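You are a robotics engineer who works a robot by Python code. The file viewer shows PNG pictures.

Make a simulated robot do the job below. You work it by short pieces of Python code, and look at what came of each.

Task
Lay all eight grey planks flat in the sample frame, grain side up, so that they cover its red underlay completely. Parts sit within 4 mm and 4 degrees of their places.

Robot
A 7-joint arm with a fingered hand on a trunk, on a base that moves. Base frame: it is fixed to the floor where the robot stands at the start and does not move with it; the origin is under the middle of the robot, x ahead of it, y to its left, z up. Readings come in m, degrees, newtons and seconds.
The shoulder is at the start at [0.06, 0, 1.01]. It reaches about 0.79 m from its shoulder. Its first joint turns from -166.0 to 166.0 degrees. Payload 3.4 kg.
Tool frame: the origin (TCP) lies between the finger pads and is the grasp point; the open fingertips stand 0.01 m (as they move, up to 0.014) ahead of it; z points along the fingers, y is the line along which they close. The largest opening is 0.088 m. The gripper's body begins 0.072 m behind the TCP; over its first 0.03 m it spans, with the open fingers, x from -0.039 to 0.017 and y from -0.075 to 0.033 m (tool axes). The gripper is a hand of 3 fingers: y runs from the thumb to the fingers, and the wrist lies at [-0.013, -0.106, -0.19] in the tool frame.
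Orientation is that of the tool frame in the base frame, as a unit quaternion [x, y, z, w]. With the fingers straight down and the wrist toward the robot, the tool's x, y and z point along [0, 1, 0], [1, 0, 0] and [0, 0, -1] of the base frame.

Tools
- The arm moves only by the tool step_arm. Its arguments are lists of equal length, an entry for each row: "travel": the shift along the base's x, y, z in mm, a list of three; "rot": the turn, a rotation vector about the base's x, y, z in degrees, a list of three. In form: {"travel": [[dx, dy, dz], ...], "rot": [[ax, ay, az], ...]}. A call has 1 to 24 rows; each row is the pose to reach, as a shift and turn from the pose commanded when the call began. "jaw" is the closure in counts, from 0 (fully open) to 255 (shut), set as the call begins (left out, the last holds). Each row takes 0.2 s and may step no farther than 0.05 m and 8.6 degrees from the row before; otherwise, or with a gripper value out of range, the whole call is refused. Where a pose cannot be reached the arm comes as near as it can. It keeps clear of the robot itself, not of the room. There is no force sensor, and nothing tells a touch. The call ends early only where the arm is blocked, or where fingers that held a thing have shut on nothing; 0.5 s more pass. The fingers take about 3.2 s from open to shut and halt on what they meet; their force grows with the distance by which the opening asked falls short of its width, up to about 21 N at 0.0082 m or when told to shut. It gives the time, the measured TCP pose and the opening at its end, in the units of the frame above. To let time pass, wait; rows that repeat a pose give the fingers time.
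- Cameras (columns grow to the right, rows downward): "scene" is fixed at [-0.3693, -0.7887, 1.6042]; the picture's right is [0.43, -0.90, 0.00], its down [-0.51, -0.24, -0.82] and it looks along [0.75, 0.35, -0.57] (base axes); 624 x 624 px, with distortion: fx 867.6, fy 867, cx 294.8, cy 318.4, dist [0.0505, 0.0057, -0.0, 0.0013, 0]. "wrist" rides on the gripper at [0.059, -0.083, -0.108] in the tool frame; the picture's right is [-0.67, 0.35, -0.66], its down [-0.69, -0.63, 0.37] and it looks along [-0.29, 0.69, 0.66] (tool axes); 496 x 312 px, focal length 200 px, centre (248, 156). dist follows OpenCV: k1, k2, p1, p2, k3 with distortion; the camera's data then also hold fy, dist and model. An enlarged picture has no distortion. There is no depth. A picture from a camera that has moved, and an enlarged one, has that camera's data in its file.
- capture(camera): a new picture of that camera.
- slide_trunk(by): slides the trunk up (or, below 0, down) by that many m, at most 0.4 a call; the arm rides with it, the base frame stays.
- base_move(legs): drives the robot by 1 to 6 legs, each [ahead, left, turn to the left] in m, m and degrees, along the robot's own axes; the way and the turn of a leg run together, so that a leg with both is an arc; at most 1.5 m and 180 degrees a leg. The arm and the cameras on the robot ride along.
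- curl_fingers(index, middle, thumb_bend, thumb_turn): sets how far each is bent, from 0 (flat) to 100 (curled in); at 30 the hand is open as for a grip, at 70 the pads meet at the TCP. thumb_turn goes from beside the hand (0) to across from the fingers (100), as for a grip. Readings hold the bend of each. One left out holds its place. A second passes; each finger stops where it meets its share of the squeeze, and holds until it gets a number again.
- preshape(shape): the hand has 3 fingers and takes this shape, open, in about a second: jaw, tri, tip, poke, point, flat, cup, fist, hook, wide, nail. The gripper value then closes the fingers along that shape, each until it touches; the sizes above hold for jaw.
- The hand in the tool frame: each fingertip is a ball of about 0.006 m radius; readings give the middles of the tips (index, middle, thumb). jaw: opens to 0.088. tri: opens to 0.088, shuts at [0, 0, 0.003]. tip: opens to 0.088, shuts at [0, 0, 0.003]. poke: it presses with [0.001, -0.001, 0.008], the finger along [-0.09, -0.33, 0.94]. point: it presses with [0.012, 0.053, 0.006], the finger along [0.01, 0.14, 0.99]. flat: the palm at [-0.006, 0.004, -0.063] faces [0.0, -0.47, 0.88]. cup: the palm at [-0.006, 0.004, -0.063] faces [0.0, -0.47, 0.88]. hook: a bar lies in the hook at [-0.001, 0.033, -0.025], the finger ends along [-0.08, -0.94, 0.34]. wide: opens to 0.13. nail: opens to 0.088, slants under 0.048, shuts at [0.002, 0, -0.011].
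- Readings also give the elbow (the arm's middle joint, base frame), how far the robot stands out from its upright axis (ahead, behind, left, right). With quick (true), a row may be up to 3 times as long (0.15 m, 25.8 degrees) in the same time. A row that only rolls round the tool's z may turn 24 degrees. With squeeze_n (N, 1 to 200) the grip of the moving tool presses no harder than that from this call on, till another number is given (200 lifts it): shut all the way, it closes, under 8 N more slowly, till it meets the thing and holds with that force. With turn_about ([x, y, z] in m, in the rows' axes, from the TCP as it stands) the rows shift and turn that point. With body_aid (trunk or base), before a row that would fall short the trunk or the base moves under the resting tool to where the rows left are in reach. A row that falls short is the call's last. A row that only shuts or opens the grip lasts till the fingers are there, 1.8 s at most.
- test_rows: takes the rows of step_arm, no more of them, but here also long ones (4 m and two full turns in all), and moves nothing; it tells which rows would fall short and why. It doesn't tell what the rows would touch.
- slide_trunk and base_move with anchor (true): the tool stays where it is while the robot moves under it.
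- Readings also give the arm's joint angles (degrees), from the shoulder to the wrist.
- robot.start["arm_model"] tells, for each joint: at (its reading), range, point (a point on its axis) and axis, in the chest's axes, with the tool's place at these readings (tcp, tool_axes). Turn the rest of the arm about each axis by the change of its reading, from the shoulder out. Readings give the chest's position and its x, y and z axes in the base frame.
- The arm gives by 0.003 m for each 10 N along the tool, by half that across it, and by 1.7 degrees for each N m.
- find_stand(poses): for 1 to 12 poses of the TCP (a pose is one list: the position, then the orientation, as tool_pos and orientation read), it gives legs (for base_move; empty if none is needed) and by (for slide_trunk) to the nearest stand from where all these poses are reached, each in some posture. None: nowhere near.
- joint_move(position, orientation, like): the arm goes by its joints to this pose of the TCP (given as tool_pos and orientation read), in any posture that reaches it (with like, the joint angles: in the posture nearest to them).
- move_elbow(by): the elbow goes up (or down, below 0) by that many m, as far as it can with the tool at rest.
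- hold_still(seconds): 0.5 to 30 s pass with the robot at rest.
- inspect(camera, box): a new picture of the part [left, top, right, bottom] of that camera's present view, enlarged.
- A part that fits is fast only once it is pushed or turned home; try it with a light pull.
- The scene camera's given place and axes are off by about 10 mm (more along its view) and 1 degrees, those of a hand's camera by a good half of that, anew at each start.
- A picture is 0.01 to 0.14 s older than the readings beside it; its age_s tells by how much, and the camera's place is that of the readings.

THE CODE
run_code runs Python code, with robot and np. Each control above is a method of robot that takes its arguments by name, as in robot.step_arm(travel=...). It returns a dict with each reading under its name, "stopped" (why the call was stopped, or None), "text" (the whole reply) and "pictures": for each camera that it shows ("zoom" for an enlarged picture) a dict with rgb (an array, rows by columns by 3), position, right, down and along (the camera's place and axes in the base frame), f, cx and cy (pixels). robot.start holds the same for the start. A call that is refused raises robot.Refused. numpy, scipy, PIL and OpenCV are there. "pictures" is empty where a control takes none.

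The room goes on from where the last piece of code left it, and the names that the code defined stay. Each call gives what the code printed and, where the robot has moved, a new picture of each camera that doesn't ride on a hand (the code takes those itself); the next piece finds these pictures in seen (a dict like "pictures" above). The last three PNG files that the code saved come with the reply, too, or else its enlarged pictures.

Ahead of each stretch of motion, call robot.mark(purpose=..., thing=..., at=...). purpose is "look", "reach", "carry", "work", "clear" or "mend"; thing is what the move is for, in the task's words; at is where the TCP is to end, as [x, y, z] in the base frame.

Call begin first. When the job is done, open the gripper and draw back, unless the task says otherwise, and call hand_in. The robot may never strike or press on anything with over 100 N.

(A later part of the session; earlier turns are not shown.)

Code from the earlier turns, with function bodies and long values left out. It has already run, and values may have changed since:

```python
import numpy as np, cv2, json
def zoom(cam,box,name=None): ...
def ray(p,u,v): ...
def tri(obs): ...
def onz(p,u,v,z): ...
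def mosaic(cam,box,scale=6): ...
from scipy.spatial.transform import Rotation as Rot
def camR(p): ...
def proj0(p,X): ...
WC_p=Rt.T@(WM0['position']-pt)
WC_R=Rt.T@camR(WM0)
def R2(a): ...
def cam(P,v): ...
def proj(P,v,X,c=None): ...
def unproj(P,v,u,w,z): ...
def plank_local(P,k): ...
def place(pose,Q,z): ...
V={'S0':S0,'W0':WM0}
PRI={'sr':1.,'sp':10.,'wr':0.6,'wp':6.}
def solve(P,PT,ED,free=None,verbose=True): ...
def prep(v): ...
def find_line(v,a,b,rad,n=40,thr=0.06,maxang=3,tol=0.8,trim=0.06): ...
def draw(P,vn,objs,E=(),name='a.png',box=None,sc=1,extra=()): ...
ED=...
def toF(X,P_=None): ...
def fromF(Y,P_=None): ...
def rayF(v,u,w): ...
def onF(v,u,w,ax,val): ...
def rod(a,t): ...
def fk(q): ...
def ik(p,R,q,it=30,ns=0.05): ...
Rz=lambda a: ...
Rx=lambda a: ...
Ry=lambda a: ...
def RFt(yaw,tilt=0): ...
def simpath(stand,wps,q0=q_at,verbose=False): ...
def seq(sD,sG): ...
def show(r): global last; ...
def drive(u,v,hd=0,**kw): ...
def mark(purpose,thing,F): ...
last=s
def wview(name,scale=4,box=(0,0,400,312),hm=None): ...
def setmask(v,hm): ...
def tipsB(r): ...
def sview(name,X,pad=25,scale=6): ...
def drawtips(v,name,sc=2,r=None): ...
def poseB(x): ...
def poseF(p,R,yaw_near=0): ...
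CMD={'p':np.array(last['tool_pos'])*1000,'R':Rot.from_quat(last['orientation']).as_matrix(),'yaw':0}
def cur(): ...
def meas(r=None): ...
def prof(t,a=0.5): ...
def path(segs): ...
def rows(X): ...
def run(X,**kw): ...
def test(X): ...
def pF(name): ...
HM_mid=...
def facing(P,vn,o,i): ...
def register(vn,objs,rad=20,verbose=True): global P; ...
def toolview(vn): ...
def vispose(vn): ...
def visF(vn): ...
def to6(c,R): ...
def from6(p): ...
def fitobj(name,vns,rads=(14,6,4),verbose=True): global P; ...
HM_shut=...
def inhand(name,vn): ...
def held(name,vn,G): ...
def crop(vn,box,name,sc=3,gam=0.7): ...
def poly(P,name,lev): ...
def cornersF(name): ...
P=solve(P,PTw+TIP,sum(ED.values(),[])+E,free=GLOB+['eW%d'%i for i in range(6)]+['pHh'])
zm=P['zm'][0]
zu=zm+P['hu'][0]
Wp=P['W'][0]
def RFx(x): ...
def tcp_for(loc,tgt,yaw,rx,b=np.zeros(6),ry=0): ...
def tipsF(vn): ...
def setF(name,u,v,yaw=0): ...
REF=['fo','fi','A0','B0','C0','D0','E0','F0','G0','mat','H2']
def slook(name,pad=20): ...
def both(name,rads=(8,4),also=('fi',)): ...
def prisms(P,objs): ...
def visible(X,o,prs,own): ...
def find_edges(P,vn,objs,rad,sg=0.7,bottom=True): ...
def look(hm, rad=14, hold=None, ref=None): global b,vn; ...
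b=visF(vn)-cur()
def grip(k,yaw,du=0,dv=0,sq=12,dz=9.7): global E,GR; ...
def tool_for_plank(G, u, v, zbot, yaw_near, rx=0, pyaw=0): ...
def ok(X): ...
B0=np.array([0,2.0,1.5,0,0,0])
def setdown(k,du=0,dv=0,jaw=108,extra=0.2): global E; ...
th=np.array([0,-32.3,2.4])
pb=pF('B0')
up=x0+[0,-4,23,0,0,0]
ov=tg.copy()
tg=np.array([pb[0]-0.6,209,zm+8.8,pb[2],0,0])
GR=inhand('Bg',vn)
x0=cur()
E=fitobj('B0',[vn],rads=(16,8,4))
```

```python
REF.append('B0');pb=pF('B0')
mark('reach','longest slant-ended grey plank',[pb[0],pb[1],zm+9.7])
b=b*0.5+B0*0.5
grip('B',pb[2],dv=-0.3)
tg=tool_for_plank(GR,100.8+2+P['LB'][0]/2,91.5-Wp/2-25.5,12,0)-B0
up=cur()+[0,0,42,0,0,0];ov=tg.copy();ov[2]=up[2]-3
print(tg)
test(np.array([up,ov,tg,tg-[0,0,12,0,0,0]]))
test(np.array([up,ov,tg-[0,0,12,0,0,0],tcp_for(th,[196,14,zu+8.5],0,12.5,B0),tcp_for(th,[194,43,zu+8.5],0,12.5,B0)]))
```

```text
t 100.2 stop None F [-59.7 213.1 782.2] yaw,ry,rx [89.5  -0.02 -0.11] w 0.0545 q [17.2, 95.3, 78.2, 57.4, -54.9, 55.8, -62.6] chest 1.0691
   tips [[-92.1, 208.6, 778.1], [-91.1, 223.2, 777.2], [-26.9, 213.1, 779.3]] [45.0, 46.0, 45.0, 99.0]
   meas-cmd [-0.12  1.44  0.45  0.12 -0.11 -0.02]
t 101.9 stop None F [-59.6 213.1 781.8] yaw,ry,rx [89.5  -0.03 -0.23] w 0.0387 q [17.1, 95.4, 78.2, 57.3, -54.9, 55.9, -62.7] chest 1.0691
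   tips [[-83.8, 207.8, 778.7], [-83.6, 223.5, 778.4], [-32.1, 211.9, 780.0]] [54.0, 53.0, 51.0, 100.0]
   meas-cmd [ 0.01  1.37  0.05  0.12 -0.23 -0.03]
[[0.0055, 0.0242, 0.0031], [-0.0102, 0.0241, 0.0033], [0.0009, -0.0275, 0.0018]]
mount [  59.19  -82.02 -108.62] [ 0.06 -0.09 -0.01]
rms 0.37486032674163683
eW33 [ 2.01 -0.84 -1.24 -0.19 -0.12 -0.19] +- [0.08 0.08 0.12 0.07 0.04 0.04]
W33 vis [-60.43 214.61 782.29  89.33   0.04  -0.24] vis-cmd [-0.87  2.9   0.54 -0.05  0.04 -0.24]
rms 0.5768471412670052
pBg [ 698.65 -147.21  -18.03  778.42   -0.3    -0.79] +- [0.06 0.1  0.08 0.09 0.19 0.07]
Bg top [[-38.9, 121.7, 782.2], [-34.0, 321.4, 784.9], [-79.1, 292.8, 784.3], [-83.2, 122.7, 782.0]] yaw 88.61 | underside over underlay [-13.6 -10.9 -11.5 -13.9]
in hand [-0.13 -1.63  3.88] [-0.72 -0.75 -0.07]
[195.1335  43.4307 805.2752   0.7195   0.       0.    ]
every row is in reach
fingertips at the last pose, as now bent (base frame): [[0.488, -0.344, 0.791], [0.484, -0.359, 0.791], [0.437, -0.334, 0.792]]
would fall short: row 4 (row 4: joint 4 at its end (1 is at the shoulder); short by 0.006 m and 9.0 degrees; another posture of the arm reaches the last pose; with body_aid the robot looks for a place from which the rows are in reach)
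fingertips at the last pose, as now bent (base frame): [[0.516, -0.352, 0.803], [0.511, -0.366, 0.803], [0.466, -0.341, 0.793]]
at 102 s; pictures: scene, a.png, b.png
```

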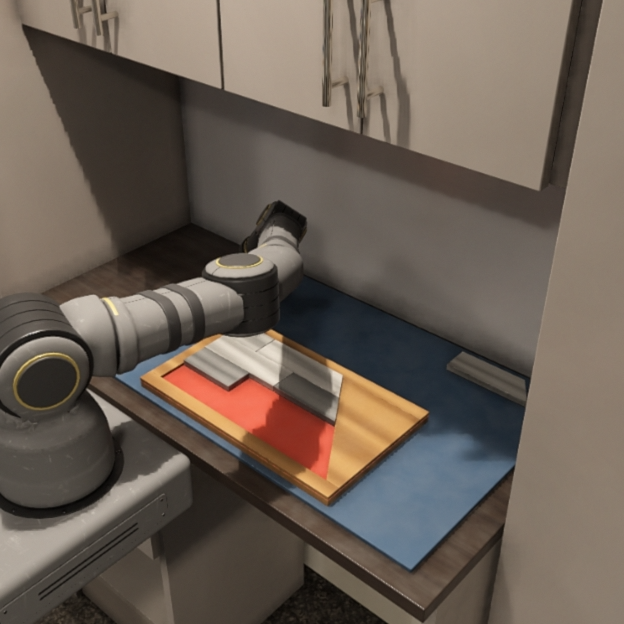

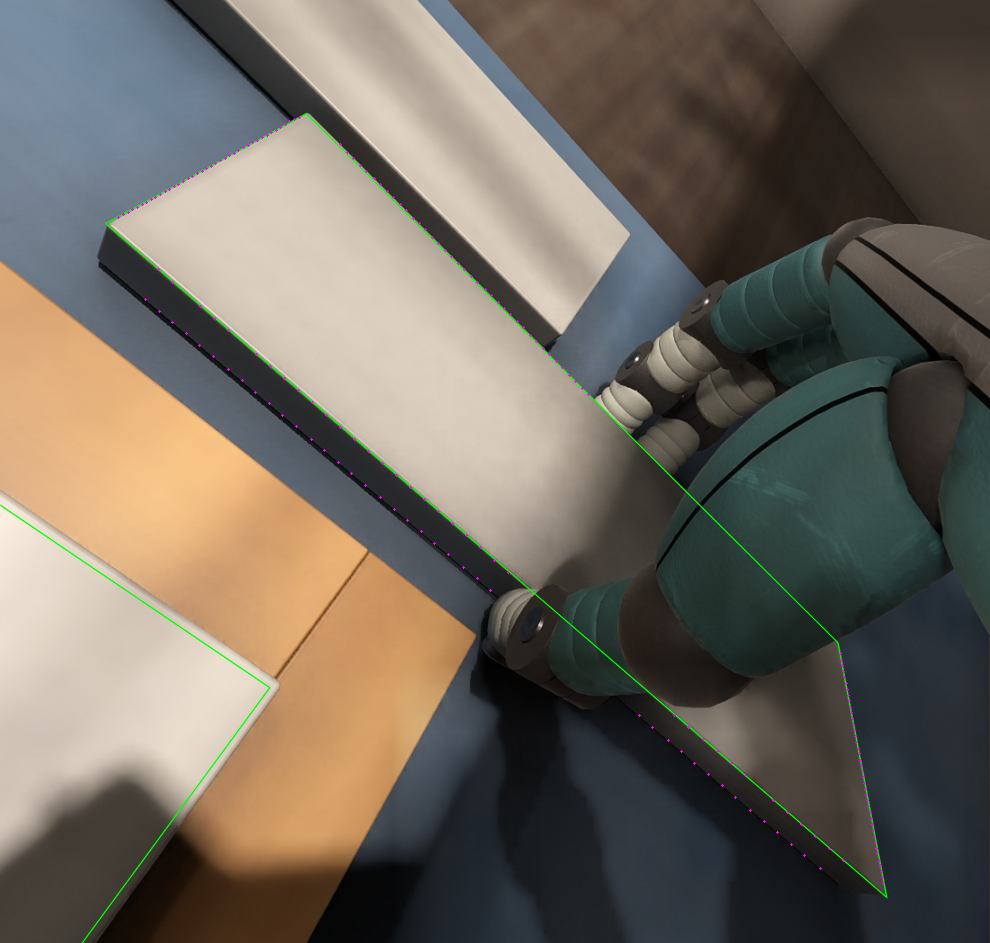

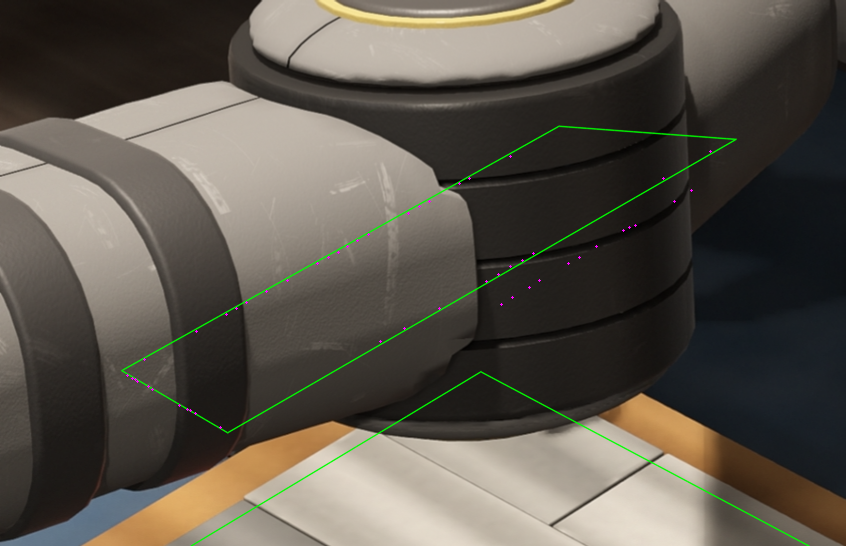

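```python
def drive_rel(ahead,left=0):
    m0=meas();c0=cur()
    show(robot.base_move(legs=[[ahead,left,0]]))
    CMD['p'],CMD['R']=poseB(c0+meas()-m0);print('base',toF(np.array(last['robot x, y, heading'][:2])*1000),last['robot x, y, heading'][2])
    assert not last['stopped']
mark('carry','longest slant-ended grey plank',tg[:3]-[0,0,12])
run(path([(up,0,4)]))
assert last['width']>0.034
drive_rel(-0.065)
tg[2]+=3
run(ok(path([(ov,0,15,0.27),(tg,12,16)])))
print(toF(np.array(last['elbow'])*1000),last['fingertips'])
look(HM_shut,rad=16,hold=('Bh',GR));E=both('Bh',rads=(14,7,4),also=('fi','C2'));GR=inhand('Bh',vn)
```

```text
t 103.2 stop None F [-59.5 213.6 824.3] yaw,ry,rx [89.5  -0.03 -0.23] w 0.0382 q [18.7, 90.2, 79.2, 60.7, -53.0, 58.1, -59.6] chest 1.0691
   tips [[-83.8, 208.3, 821.2], [-83.5, 223.8, 820.1], [-32.0, 212.5, 822.5]] [54.0, 53.0, 51.0, 100.0]
   meas-cmd [ 0.06  1.91  0.55  0.12 -0.23 -0.03]
t 104.5 stop None F [-59.  148.  824.9] yaw,ry,rx [89.39 -0.03 -0.23] w 0.0382 q [18.6, 90.2, 79.2, 60.6, -53.0, 58.2, -59.6] chest 1.0712
   tips [[-83.3, 142.8, 821.8], [-83.0, 158.3, 820.7], [-31.5, 146.8, 823.1]] [54.0, 53.0, 51.0, 100.0]
base [ 171.6772 -405.6123] -16.9
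t 108.3 stop None F [195.6  45.8 808.4] yaw,ry,rx [ 0.86  0.11 -0.35] w 0.0375 q [0.5, 29.6, -6.9, 131.3, -23.3, -18.8, 18.5] chest 1.071
   tips [[190.0, 68.1, 805.5], [204.2, 70.6, 805.0], [194.7, 17.6, 805.4]] [54.0, 54.0, 52.0, 100.0]
   meas-cmd [ 0.48  2.41  0.12  0.14 -0.35  0.11]
[ 181.8836 -191.1082 1279.    ] [[0.0053, 0.0224, 0.0028], [-0.009, 0.0246, 0.0032], [0.0013, -0.0282, 0.0032]]
mount [  58.68  -84.3  -107.98] [-0.01  0.09  0.09]
rms 0.4168266348701054
eW34 [ 1.1  -0.73 -0.47 -0.01 -0.03 -0.07] +- [0.05 0.08 0.07 0.03 0.03 0.03]
W34 vis [195.7   45.94 808.95   0.7   -0.3    0.2 ] vis-cmd [ 0.57  2.51  0.67 -0.02 -0.3   0.2 ]
rms 0.5856002699367964
pBh [ 461.43 -342.2  -106.75  805.68    1.43    0.96] +- [0.12 0.06 0.05 0.11 0.19 0.07]
Bh top [[103.5, 21.1, 811.6], [303.3, 20.8, 808.2], [273.7, 65.2, 809.8], [103.6, 65.5, 812.7]] yaw -0.11 | underside over underlay [15.8 12.4 14.  16.9]
in hand [-0.24 -2.66  3.28] [-0.8   0.75  1.74]
at 108 s; pictures: scene, a.png, b.png
```

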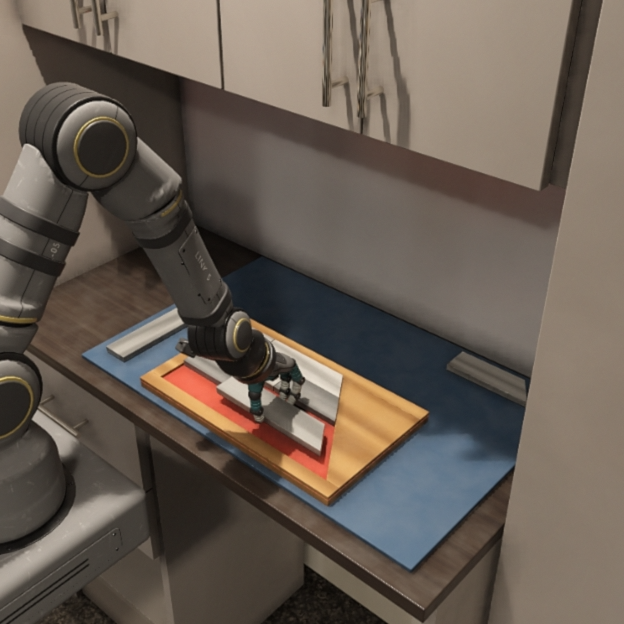

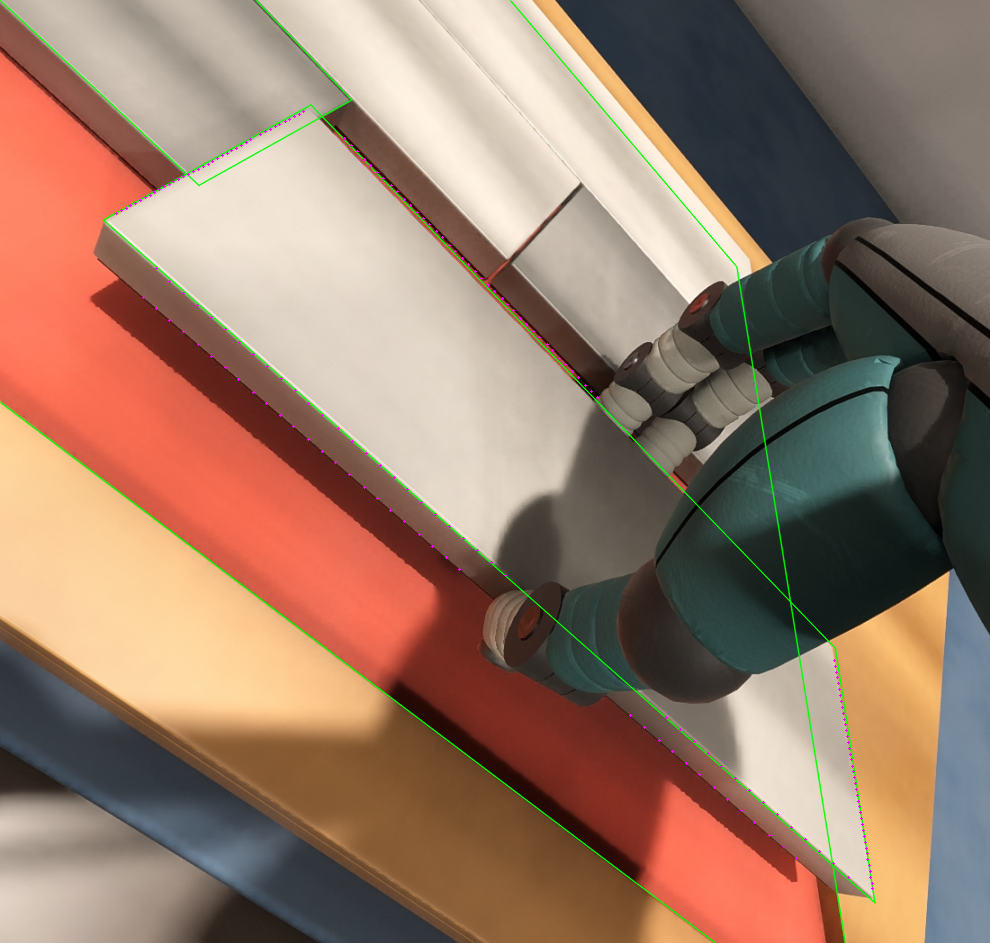

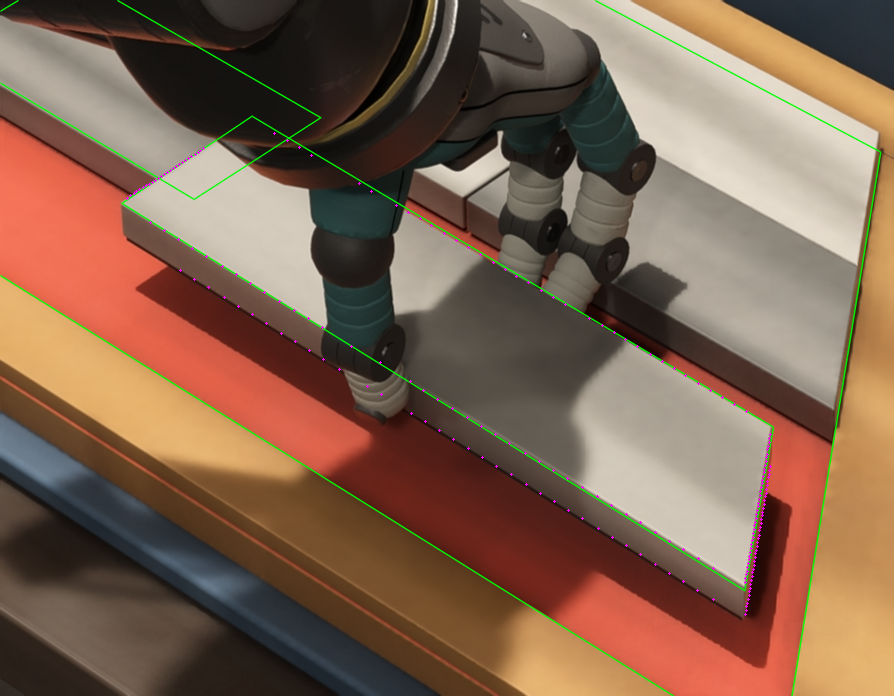

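```python
setdown('B',du=-0.8,dv=0,extra=0)
```

```text
t 109.6 stop None F [194.8  46.8 793.4] yaw,ry,rx [ 0.86  0.11 -0.35] w 0.0375 q [-0.7, 33.0, -7.7, 130.2, -21.5, -21.2, 17.4] chest 1.071
   tips [[189.2, 69.1, 790.5], [203.4, 71.5, 790.0], [193.9, 18.5, 790.4]] [54.0, 54.0, 52.0, 100.0]
   meas-cmd [ 0.48  3.32 -0.09  0.03 -0.35  0.11]
t 110.7 stop None F [194.9  46.6 793.4] yaw,ry,rx [ 0.86  0.11 -0.35] w 0.052 q [-0.7, 33.0, -7.7, 130.3, -21.5, -21.2, 17.4] chest 1.071
   tips [[188.9, 77.4, 790.6], [204.0, 77.1, 789.0], [195.5, 13.6, 791.5]] [47.0, 47.0, 46.0, 99.0]
   meas-cmd [ 0.54  3.13 -0.09  0.03 -0.35  0.11]
[[0.0055, 0.0309, 0.0026], [-0.0096, 0.0304, 0.0042], [-0.0001, -0.033, 0.0021]]
mount [  58.97  -83.23 -107.28] [ 0.01 -0.04 -0.01]
rms 0.8448883151035751
eW35 [-1.64 -9.78 -3.25  0.95 -1.11  0.15] +- [0.07 0.28 0.1  0.04 0.03 0.03]
W35 vis [204.19  47.74 790.55   1.03   0.43   1.3 ] vis-cmd [ 9.85  4.31 -2.94  0.2   0.43  1.3 ]
rms 0.4652397311010115
pB1 [ 458.8  -351.34 -106.34] +- [0.05 0.05 0.05]
B1 top [[113.1, 20.7, 795.8], [312.9, 21.7, 795.8], [283.0, 66.0, 795.8], [112.9, 65.1, 795.8]] yaw 0.3 | underside over underlay [0. 0. 0. 0.]
[[198.0765  78.5511   4.2897]
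 [213.1429  78.3361   2.3455]
 [204.8296  14.7608   4.1597]]
at 111 s; pictures: scene, a.png, b.png
```

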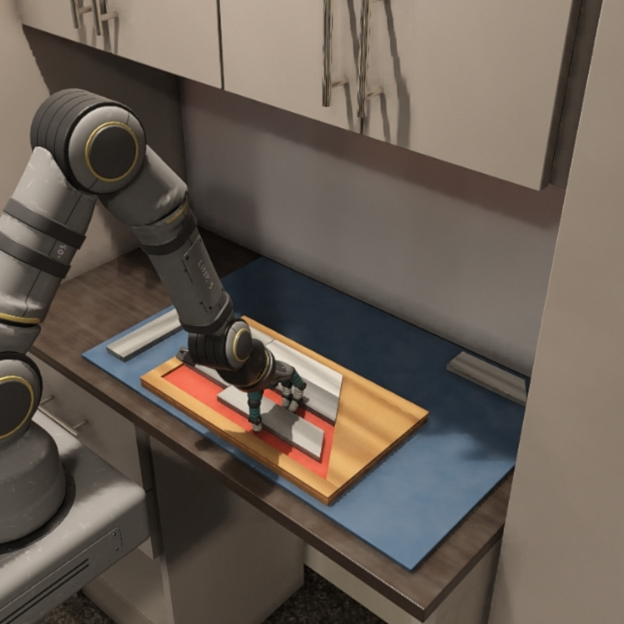

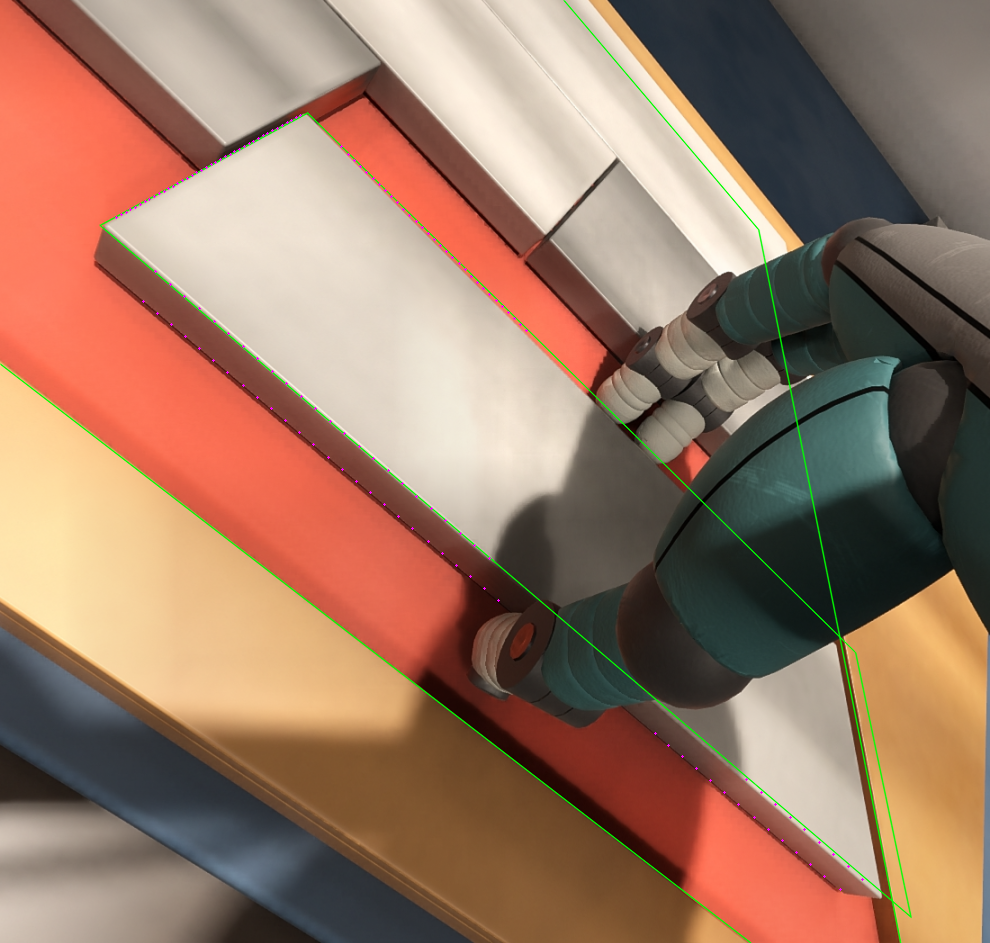

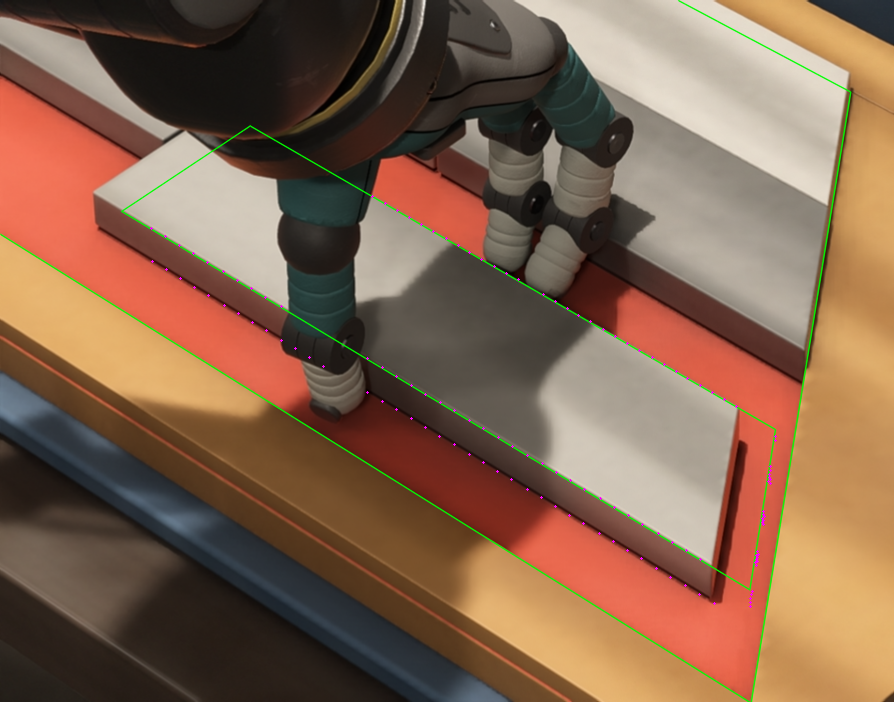

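```python
def init_e(vn,x):
    v=V[vn];Rtool=camR(v)@WC_R.T;tcp=np.array(v['position'])*1000-Rtool@WC_p*1000;p,R=poseB(x)
    P['e'+vn]=np.r_[p-tcp,np.degrees(Rot.from_matrix(R@Rtool.T).as_rotvec())]
def register(vn,objs,rad=8,verbose=True):
    global P
    k='e'+vn;init_e(vn,meas(V[vn]['r'])+[-0.5,0.4,0.6,0,0,0]);P[k]=P[k]*0.6+np.array([0.3,0,0,0,0,0])
    old=PRI[k];PRI[k]=old*1.5
    for rr in(8,6,4):
        E=find_edges(P,vn,[o for o in objs if o!='mat'],rr,sg=1.0);P=solve(P,[],E,free=[k],verbose=verbose and rr==4)
    PRI[k]=old;ED[vn]=E
setF('B1',102.7+P['LB'][0]/2,43.4);V[vn]['occ']=REF+['B1']
E=fitobj('B1',['S35'],rads=(8,4));cornersF('B1')
register(vn,REF+['B1']);b=visF(vn)-cur();print(b)
E=fitobj('B1',[vn,'S35'],rads=(6,4));cornersF('B1');print(tipsF(vn)-[0,0,zu])
draw(P,vn,REF+['B1'],E+ED[vn],name='a.png',sc=0.8);draw(P,'S35',['B1','C2','G2'],E,name='b.png')
```

```text
rms 0.2631495339809027
pB1 [ 462.03 -340.75 -106.43] +- [0.09 0.1  0.09]
B1 top [[102.0, 20.9, 795.8], [301.8, 21.6, 795.8], [271.9, 65.9, 795.8], [101.8, 65.3, 795.8]] yaw 0.21 | underside over underlay [0. 0. 0. 0.]
rms 0.3050891382244702
eW35 [-0.13  0.29  0.54  0.2   0.05 -0.12] +- [0.06 0.07 0.08 0.05 0.05 0.04]
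[-0.2282  2.876   0.8484 -0.0731 -0.4674  0.2537]
rms 0.33512665899116695
pB1 [ 462.09 -340.8  -106.51] +- [0.05 0.04 0.04]
B1 top [[102.0, 21.1, 795.8], [301.8, 21.5, 795.8], [272.0, 65.9, 795.8], [101.9, 65.5, 795.8]] yaw 0.12 | underside over underlay [0. 0. 0. 0.]
[[188.187   77.1095   7.4887]
 [203.2851  76.795    5.8243]
 [194.631   13.2949   8.4807]]
at 111 s; pictures: a.png, b.png
```

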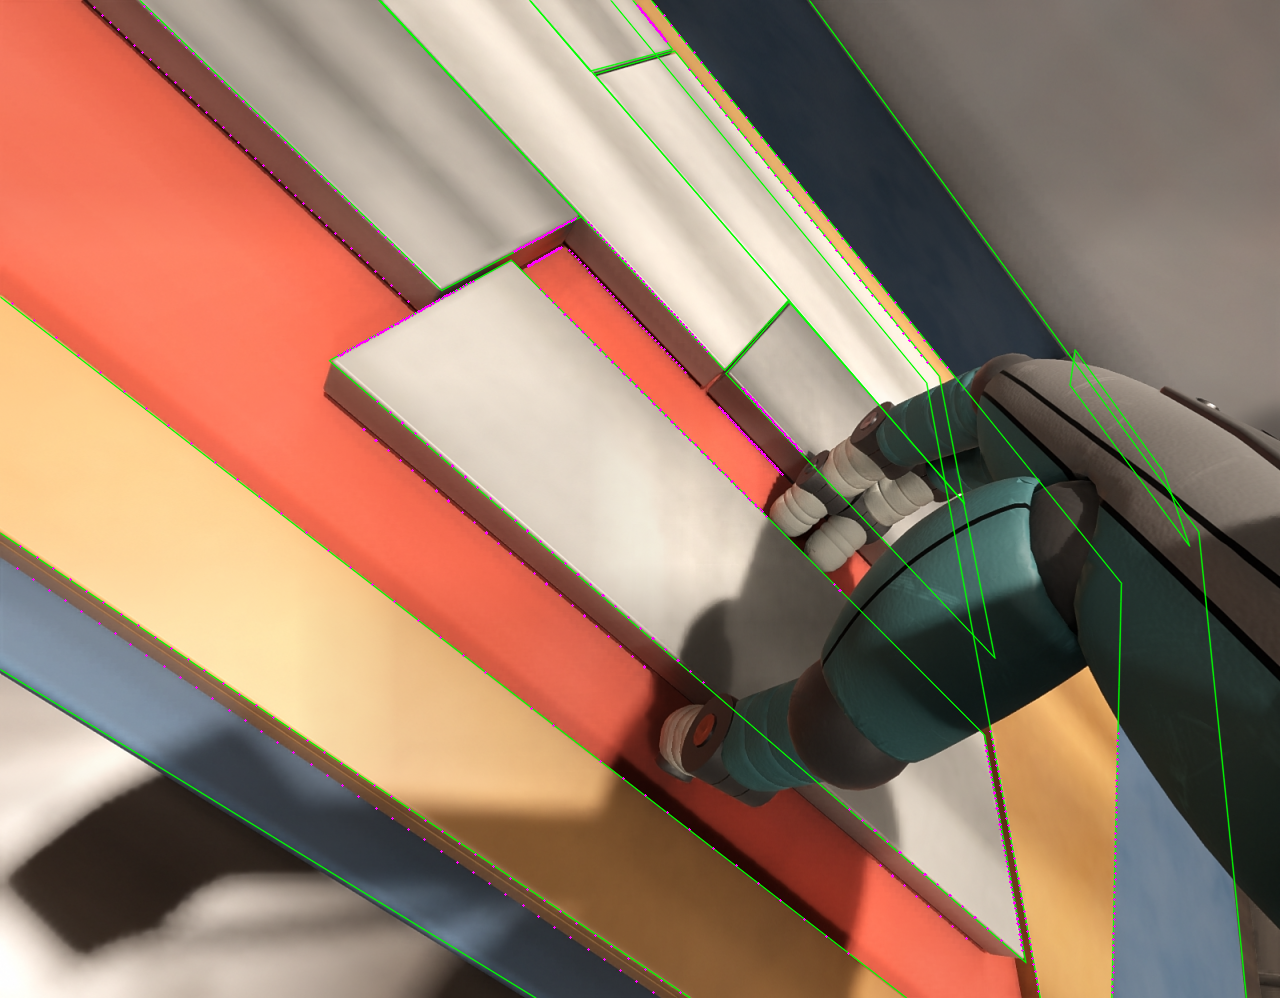

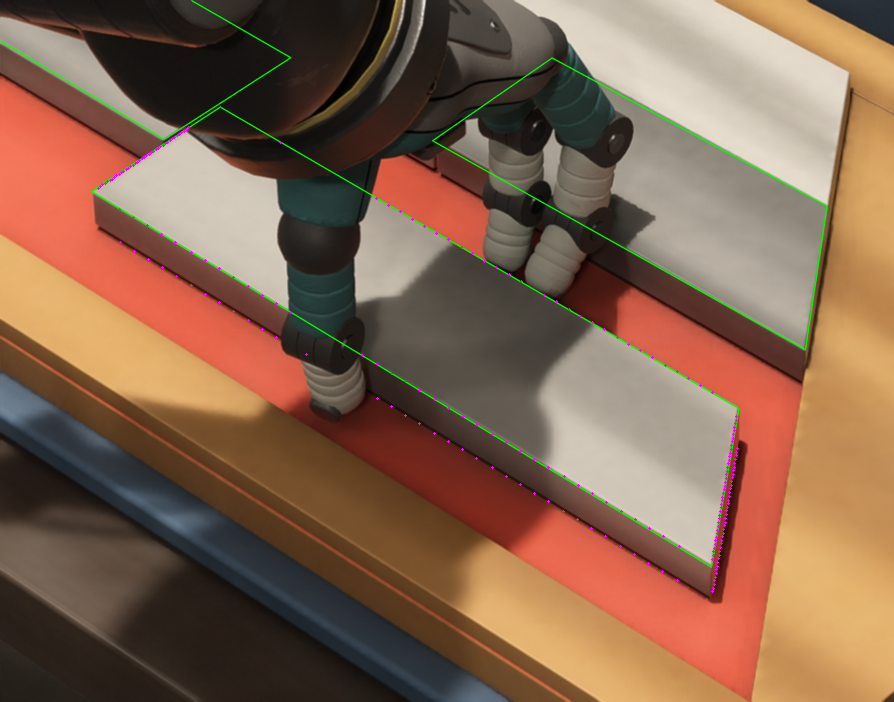

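```python
x1=tcp_for(th,[196.3,13.6,zu+8.5],0.5,13,b);x2=tcp_for(th,[193.8,44.2,zu+8.5],0.5,13,b)
mark('work','longest slant-ended grey plank',x2[:3])
run(ok(path([(x1,0,4),(x2,3,11,0.3)])))
print(last['fingertips'])
setF('B2',193.0,69.2);look(HM_mid,hold=('B2',None));E=both('B2',rads=(10,6,4),also=('fi','C2','G2'));print(tipsF(vn)-[0,0,zu])
crop(vn,(250,200,1400,1248),'c.png',1,0.9)
```

```text
t 113.6 stop None F [193.   74.2 802.3] yaw,ry,rx [ 0.38 -0.21 12.84] w 0.0508 q [-4.3, 37.1, -10.7, 131.4, -12.4, -38.8, 11.4] chest 1.071
   tips [[187.3, 104.9, 806.6], [202.4, 104.8, 805.0], [193.0, 42.0, 793.1]] [47.0, 47.0, 48.0, 100.0]
   meas-cmd [-0.76  1.92  1.02 -0.12 -0.16 -0.21]
[[0.0055, 0.0309, 0.0026], [-0.0096, 0.0304, 0.0042], [0.0002, -0.0334, 0.0018]]
mount [  58.56  -83.85 -107.42] [0.   0.07 0.07]
rms 0.19686997831230468
eW36 [ 1.18 -0.04  0.21  0.08  0.35  0.01] +- [0.16 0.62 0.22 0.08 0.08 0.1 ]
W36 vis [192.51  74.5  802.79   0.32  12.48  -0.16] vis-cmd [-1.24  2.25  1.51 -0.18 -0.52 -0.16]
rms 0.288375912762596
pB2 [ 487.67 -346.37 -106.85] +- [0.08 0.12 0.06]
B2 top [[99.9, 47.7, 795.8], [299.7, 47.0, 795.8], [270.1, 91.5, 795.8], [100.1, 92.1, 795.8]] yaw -0.21 | underside over underlay [0. 0. 0. 0.]
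[[186.8415 105.209   22.8766]
 [201.9486 105.1399  21.2671]
 [192.5     42.2817   9.7862]]
at 114 s; pictures: scene, a.png, b.png, c.png
```

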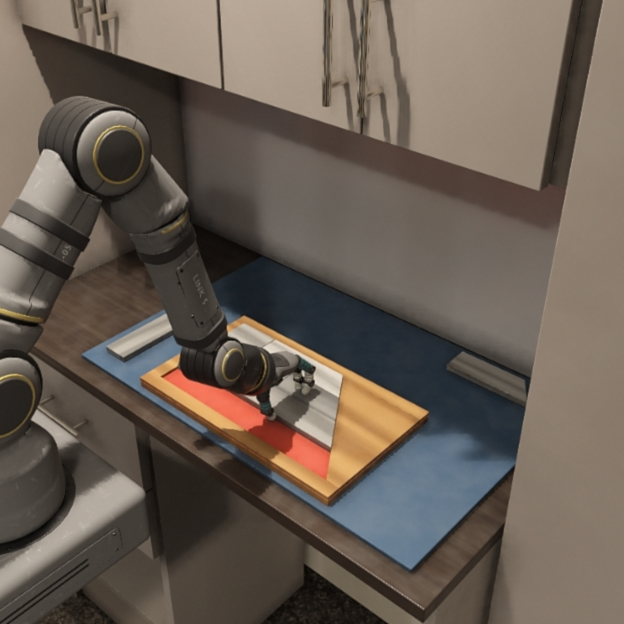

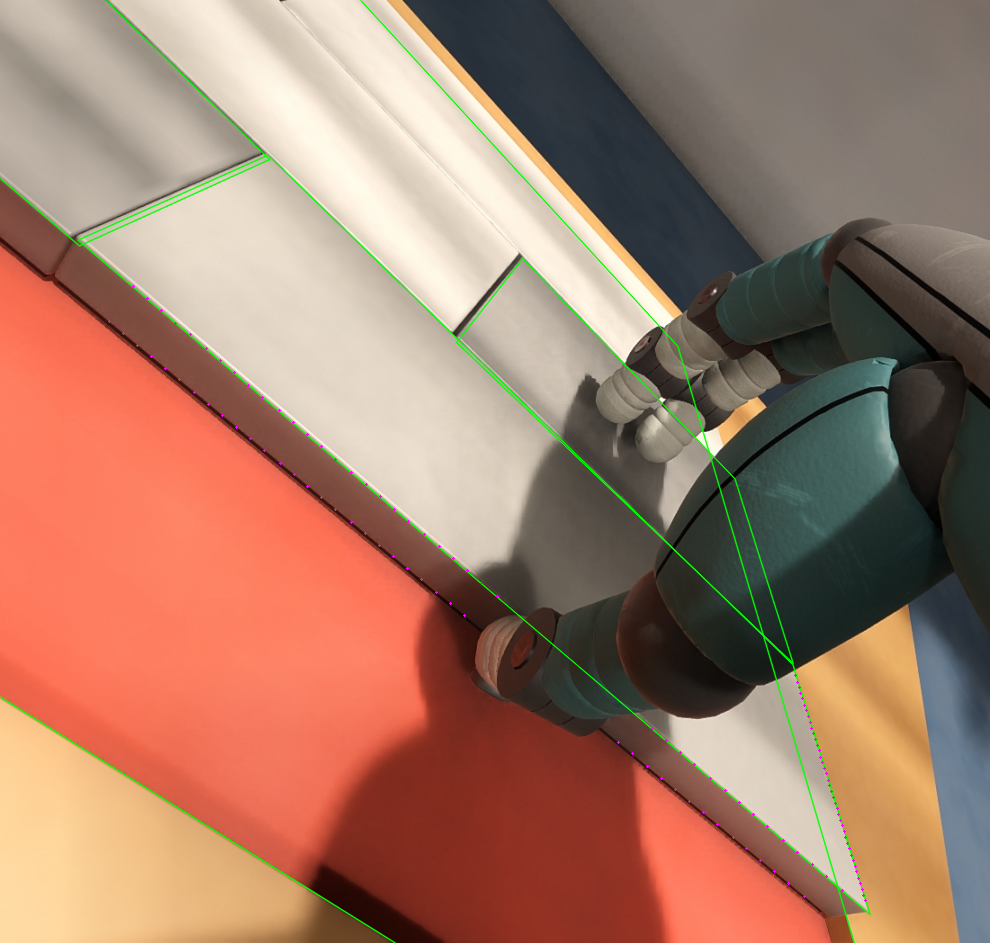

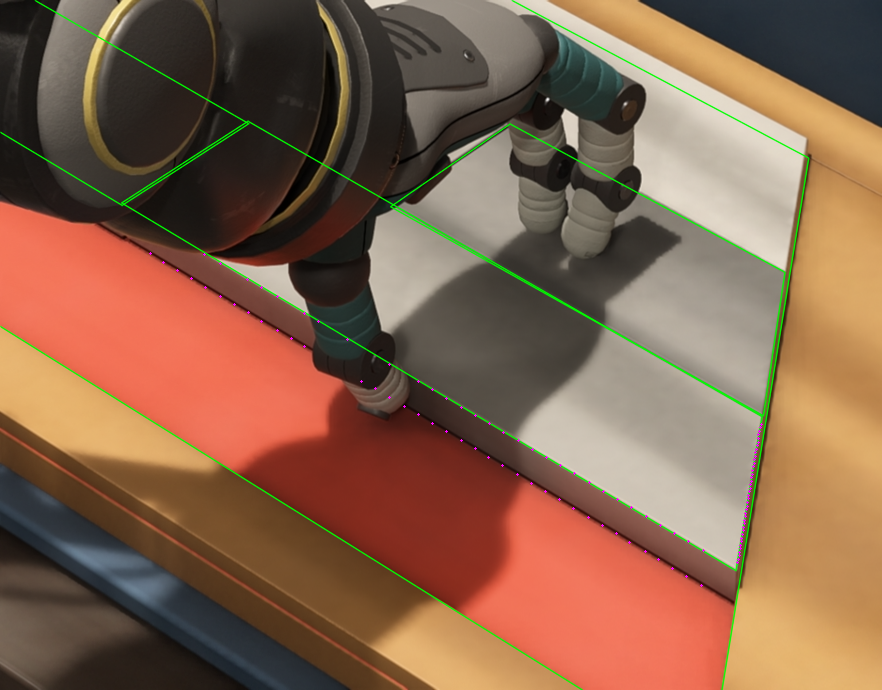

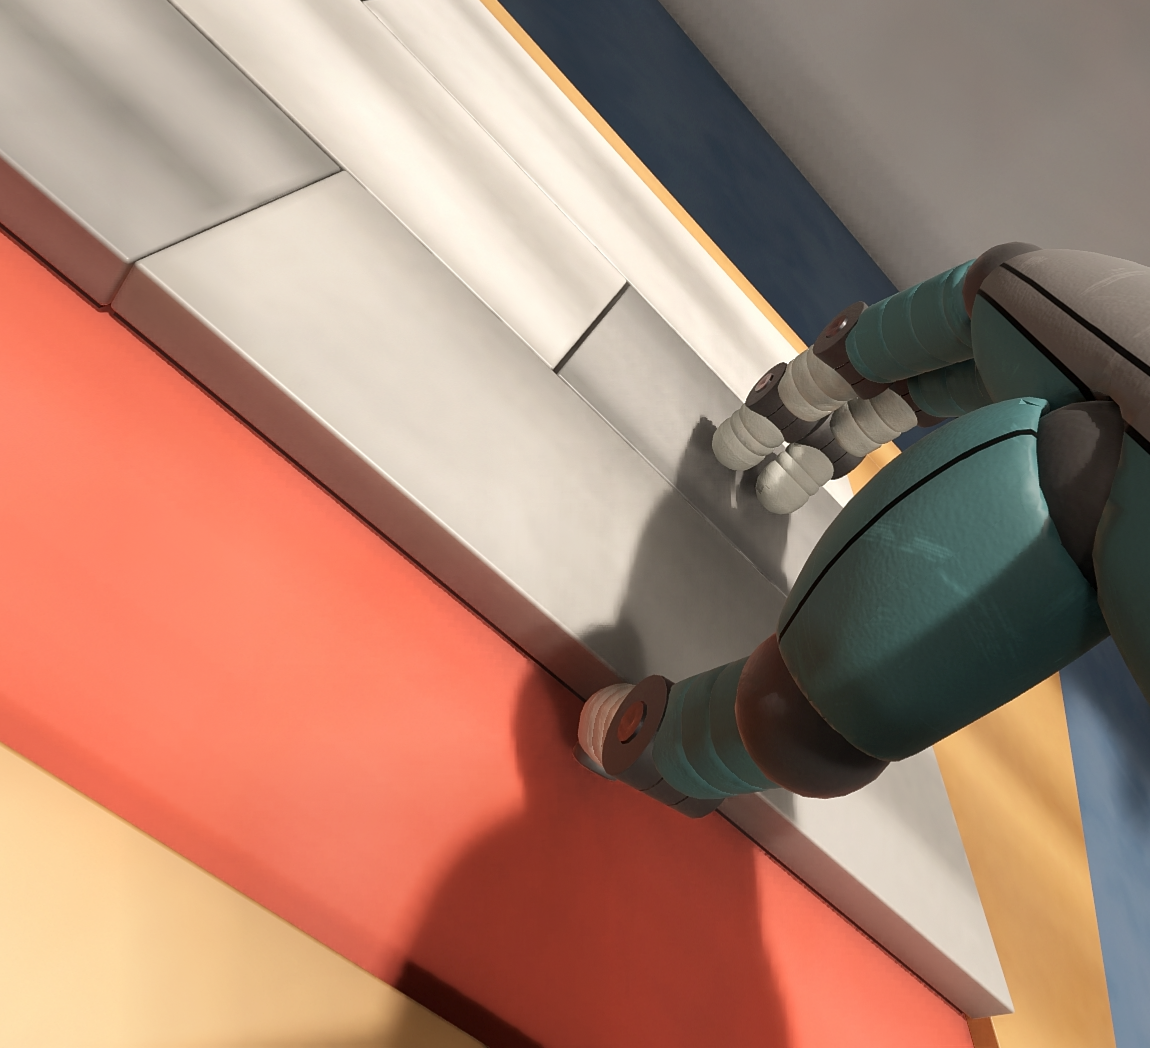

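```python
REF.append('B2');setF('C2',50.1,69.5);pa=pF('A0');print(pa)
B0=np.array([0,2.4,1.2,0,0,0])
tg=np.array([pa[0],pa[1]-0.6,zm+27,pa[2],0,0])-B0
mark('reach','longest square-ended grey plank',[pa[0],pa[1],zm+9.7])
x0=cur();up=x0+[0,-4,23,0,0,0];ov=tg.copy();ov[2]=up[2]-6
run(ok(path([(up,0,3),(ov,2,17,0.25),(tg,15,19)])),jaw=92)
look(HM_mid);print(tipsF(vn)-[0,0,zm],toF(np.array(last['elbow'])*1000))
draw(P,vn,REF,name='c.png',sc=0.7)
assert np.abs(b[:3]-B0[:3]).max()<2.5
```

```text
[-109.7422   93.1953   90.1977]
t 117.8 stop None F [-109.9   93.7  799.4] yaw,ry,rx [90.31 -0.23  0.03] w 0.0582 q [-20.0, 58.5, 1.9, 74.8, -129.8, -44.6, 74.1] chest 1.0713
   tips [[-143.6, 88.6, 795.8], [-144.1, 102.7, 794.9], [-75.4, 94.5, 796.7]] [44.0, 44.0, 43.0, 99.0]
   meas-cmd [-0.13  3.48 -0.17  0.12  0.03 -0.23]
mount [  57.59  -82.86 -107.61] [ 0.   -0.06 -0.09]
rms 0.19297330654364606
eW37 [-0.34  0.43  0.19  0.02 -0.19 -0.02] +- [0.13 0.09 0.1  0.14 0.11 0.08]
W37 vis [-110.63   94.02  800.36   90.39    0.27   -0.15] vis-cmd [-0.89  3.82  0.78  0.19  0.27 -0.15]
[[-144.3908   88.9093   22.9671]
 [-144.8833  103.0103   22.132 ]
 [ -76.1315   94.865    23.8771]] [  92.1101 -124.0041 1178.1   ]
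at 118 s; pictures: scene, c.png
```

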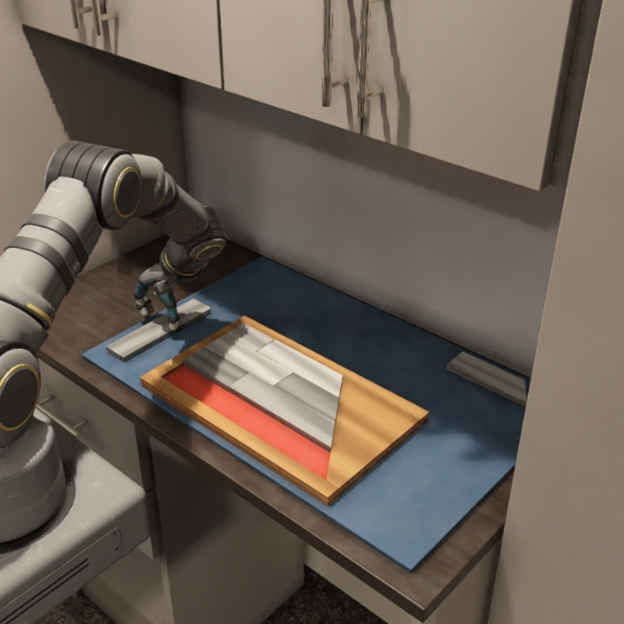

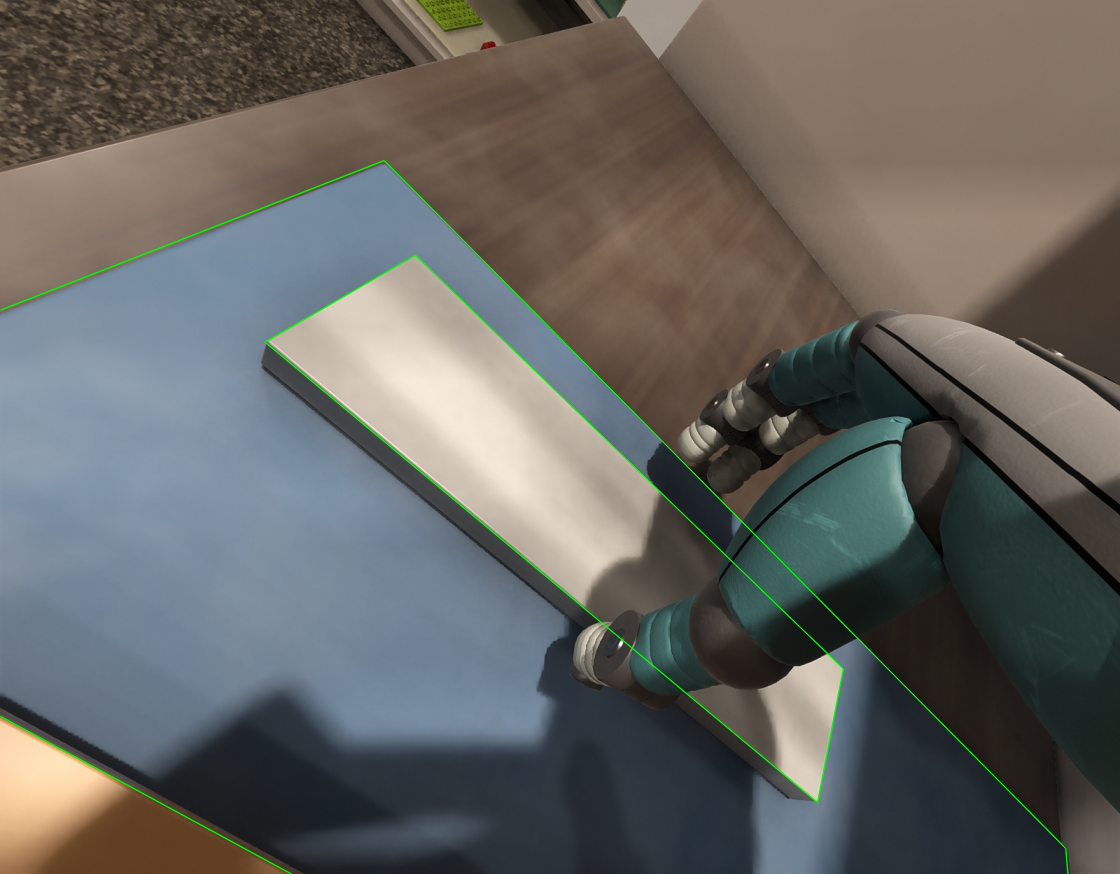

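```python
grip('A',pa[2],dv=-0.3)
tg=tool_for_plank(GR,P['LA'][0]/2+2,Wp/2-16,5.6+9,0)-B0
print(tg)
up=cur()+[0,0,42,0,0,0];ov=tg.copy();ov[2]=up[2]-3
ok(np.array([up,ov,tg-[0,0,9,0,0,0],tcp_for(th,[97,-24,zu+13],0,9,B0),tcp_for(th,[96,-2,zu+13],0,9,B0)]))
mark('carry','longest square-ended grey plank',tg[:3]-[0,0,9])
run(ok(path([(up,0,4),(ov,3,18,0.27),(tg,15,19)])))
look(HM_shut,hold=('Ah',GR));E=both('Ah',rads=(14,7,4),also=('fi','C2'));GR=inhand('Ah',vn)
```

```text
t 119.2 stop None F [-109.2   89.6  783.7] yaw,ry,rx [90.31 -0.11  0.02] w 0.0582 q [-19.7, 60.2, 2.4, 74.9, -128.8, -43.2, 72.2] chest 1.0713
   tips [[-142.9, 84.5, 780.1], [-143.4, 98.6, 779.2], [-74.7, 90.4, 781.0]] [44.0, 44.0, 43.0, 99.0]
   meas-cmd [-0.33  0.53  1.01  0.3   0.02 -0.11]
t 121.5 stop None F [-109.2   89.2  783.6] yaw,ry,rx [90.31 -0.11  0.02] w 0.0381 q [-19.7, 60.2, 2.4, 75.1, -128.8, -43.1, 72.1] chest 1.0713
   tips [[-133.4, 84.4, 780.9], [-133.2, 98.3, 780.9], [-81.2, 89.4, 782.1]] [54.0, 53.0, 53.0, 100.0]
   meas-cmd [-0.31  0.12  0.91  0.3   0.02 -0.11]
[[0.0047, 0.0243, 0.0027], [-0.0092, 0.024, 0.0027], [-0.0001, -0.028, 0.0016]]
mount [  58.57  -84.38 -109.85] [-0.02 -0.09 -0.01]
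rms 0.564222365732524
eW38 [ 0.26  1.24 -0.14 -0.67  0.07  0.04] +- [0.77 0.26 0.76 0.32 0.19 0.12]
W38 vis [-109.3    89.05  786.53   90.37    0.23   -0.76] vis-cmd [-0.45 -0.02  3.84  0.36  0.23 -0.76]
rms 0.2720933563149699
pAg [596.48 -65.02 -16.85 778.45   0.1   -0.08] +- [0.23 0.11 0.07 0.19 0.18 0.05]
Ag top [[-86.4, -1.7, 783.2], [-85.7, 188.1, 783.5], [-130.1, 188.3, 783.5], [-130.8, -1.5, 783.3]] yaw 89.79 | underside over underlay [-12.6 -12.3 -12.3 -12.5]
in hand [-4.21 -0.94  8.11] [-0.57  0.14  0.85]
[ 92.6793   4.6983 812.4028   0.5725   0.       0.    ]
t 125.7 stop None F [ 92.    6.2 815.3] yaw,ry,rx [0.63 0.09 0.07] w 0.0382 q [-40.7, 27.2, -25.4, 139.3, 2.6, -19.5, 17.9] chest 1.0707
   tips [[87.0, 30.5, 812.6], [100.6, 29.3, 811.4], [92.4, -21.8, 813.7]] [54.0, 53.0, 53.0, 100.0]
   meas-cmd [-0.66  1.52  2.9   0.06  0.07  0.09]
mount [  59.1   -82.74 -107.31] [ 0.    0.   -0.02]
rms 0.24187085097522482
eW39 [ 0.25 -0.52 -0.53  0.02  0.04  0.02] +- [0.16 0.15 0.24 0.07 0.06 0.05]
W39 vis [ 91.7    7.08 815.17   0.66   0.02   0.1 ] vis-cmd [-0.98  2.38  2.77  0.09  0.02  0.1 ]
rms 0.1856504651759823
pAh [ 454.21 -233.02 -106.6   808.62    0.2     1.55] +- [0.09 0.05 0.06 0.08 0.16 0.05]
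Ah top [[-1.3, -17.2, 816.0], [188.4, -17.1, 810.9], [188.4, 27.3, 811.1], [-1.3, 27.2, 816.2]] yaw 0.04 | underside over underlay [20.2 15.1 15.2 20.4]
in hand [-1.71 -2.02  6.54] [-0.62  1.45  0.2 ]
at 126 s; pictures: scene, a.png, b.png
```

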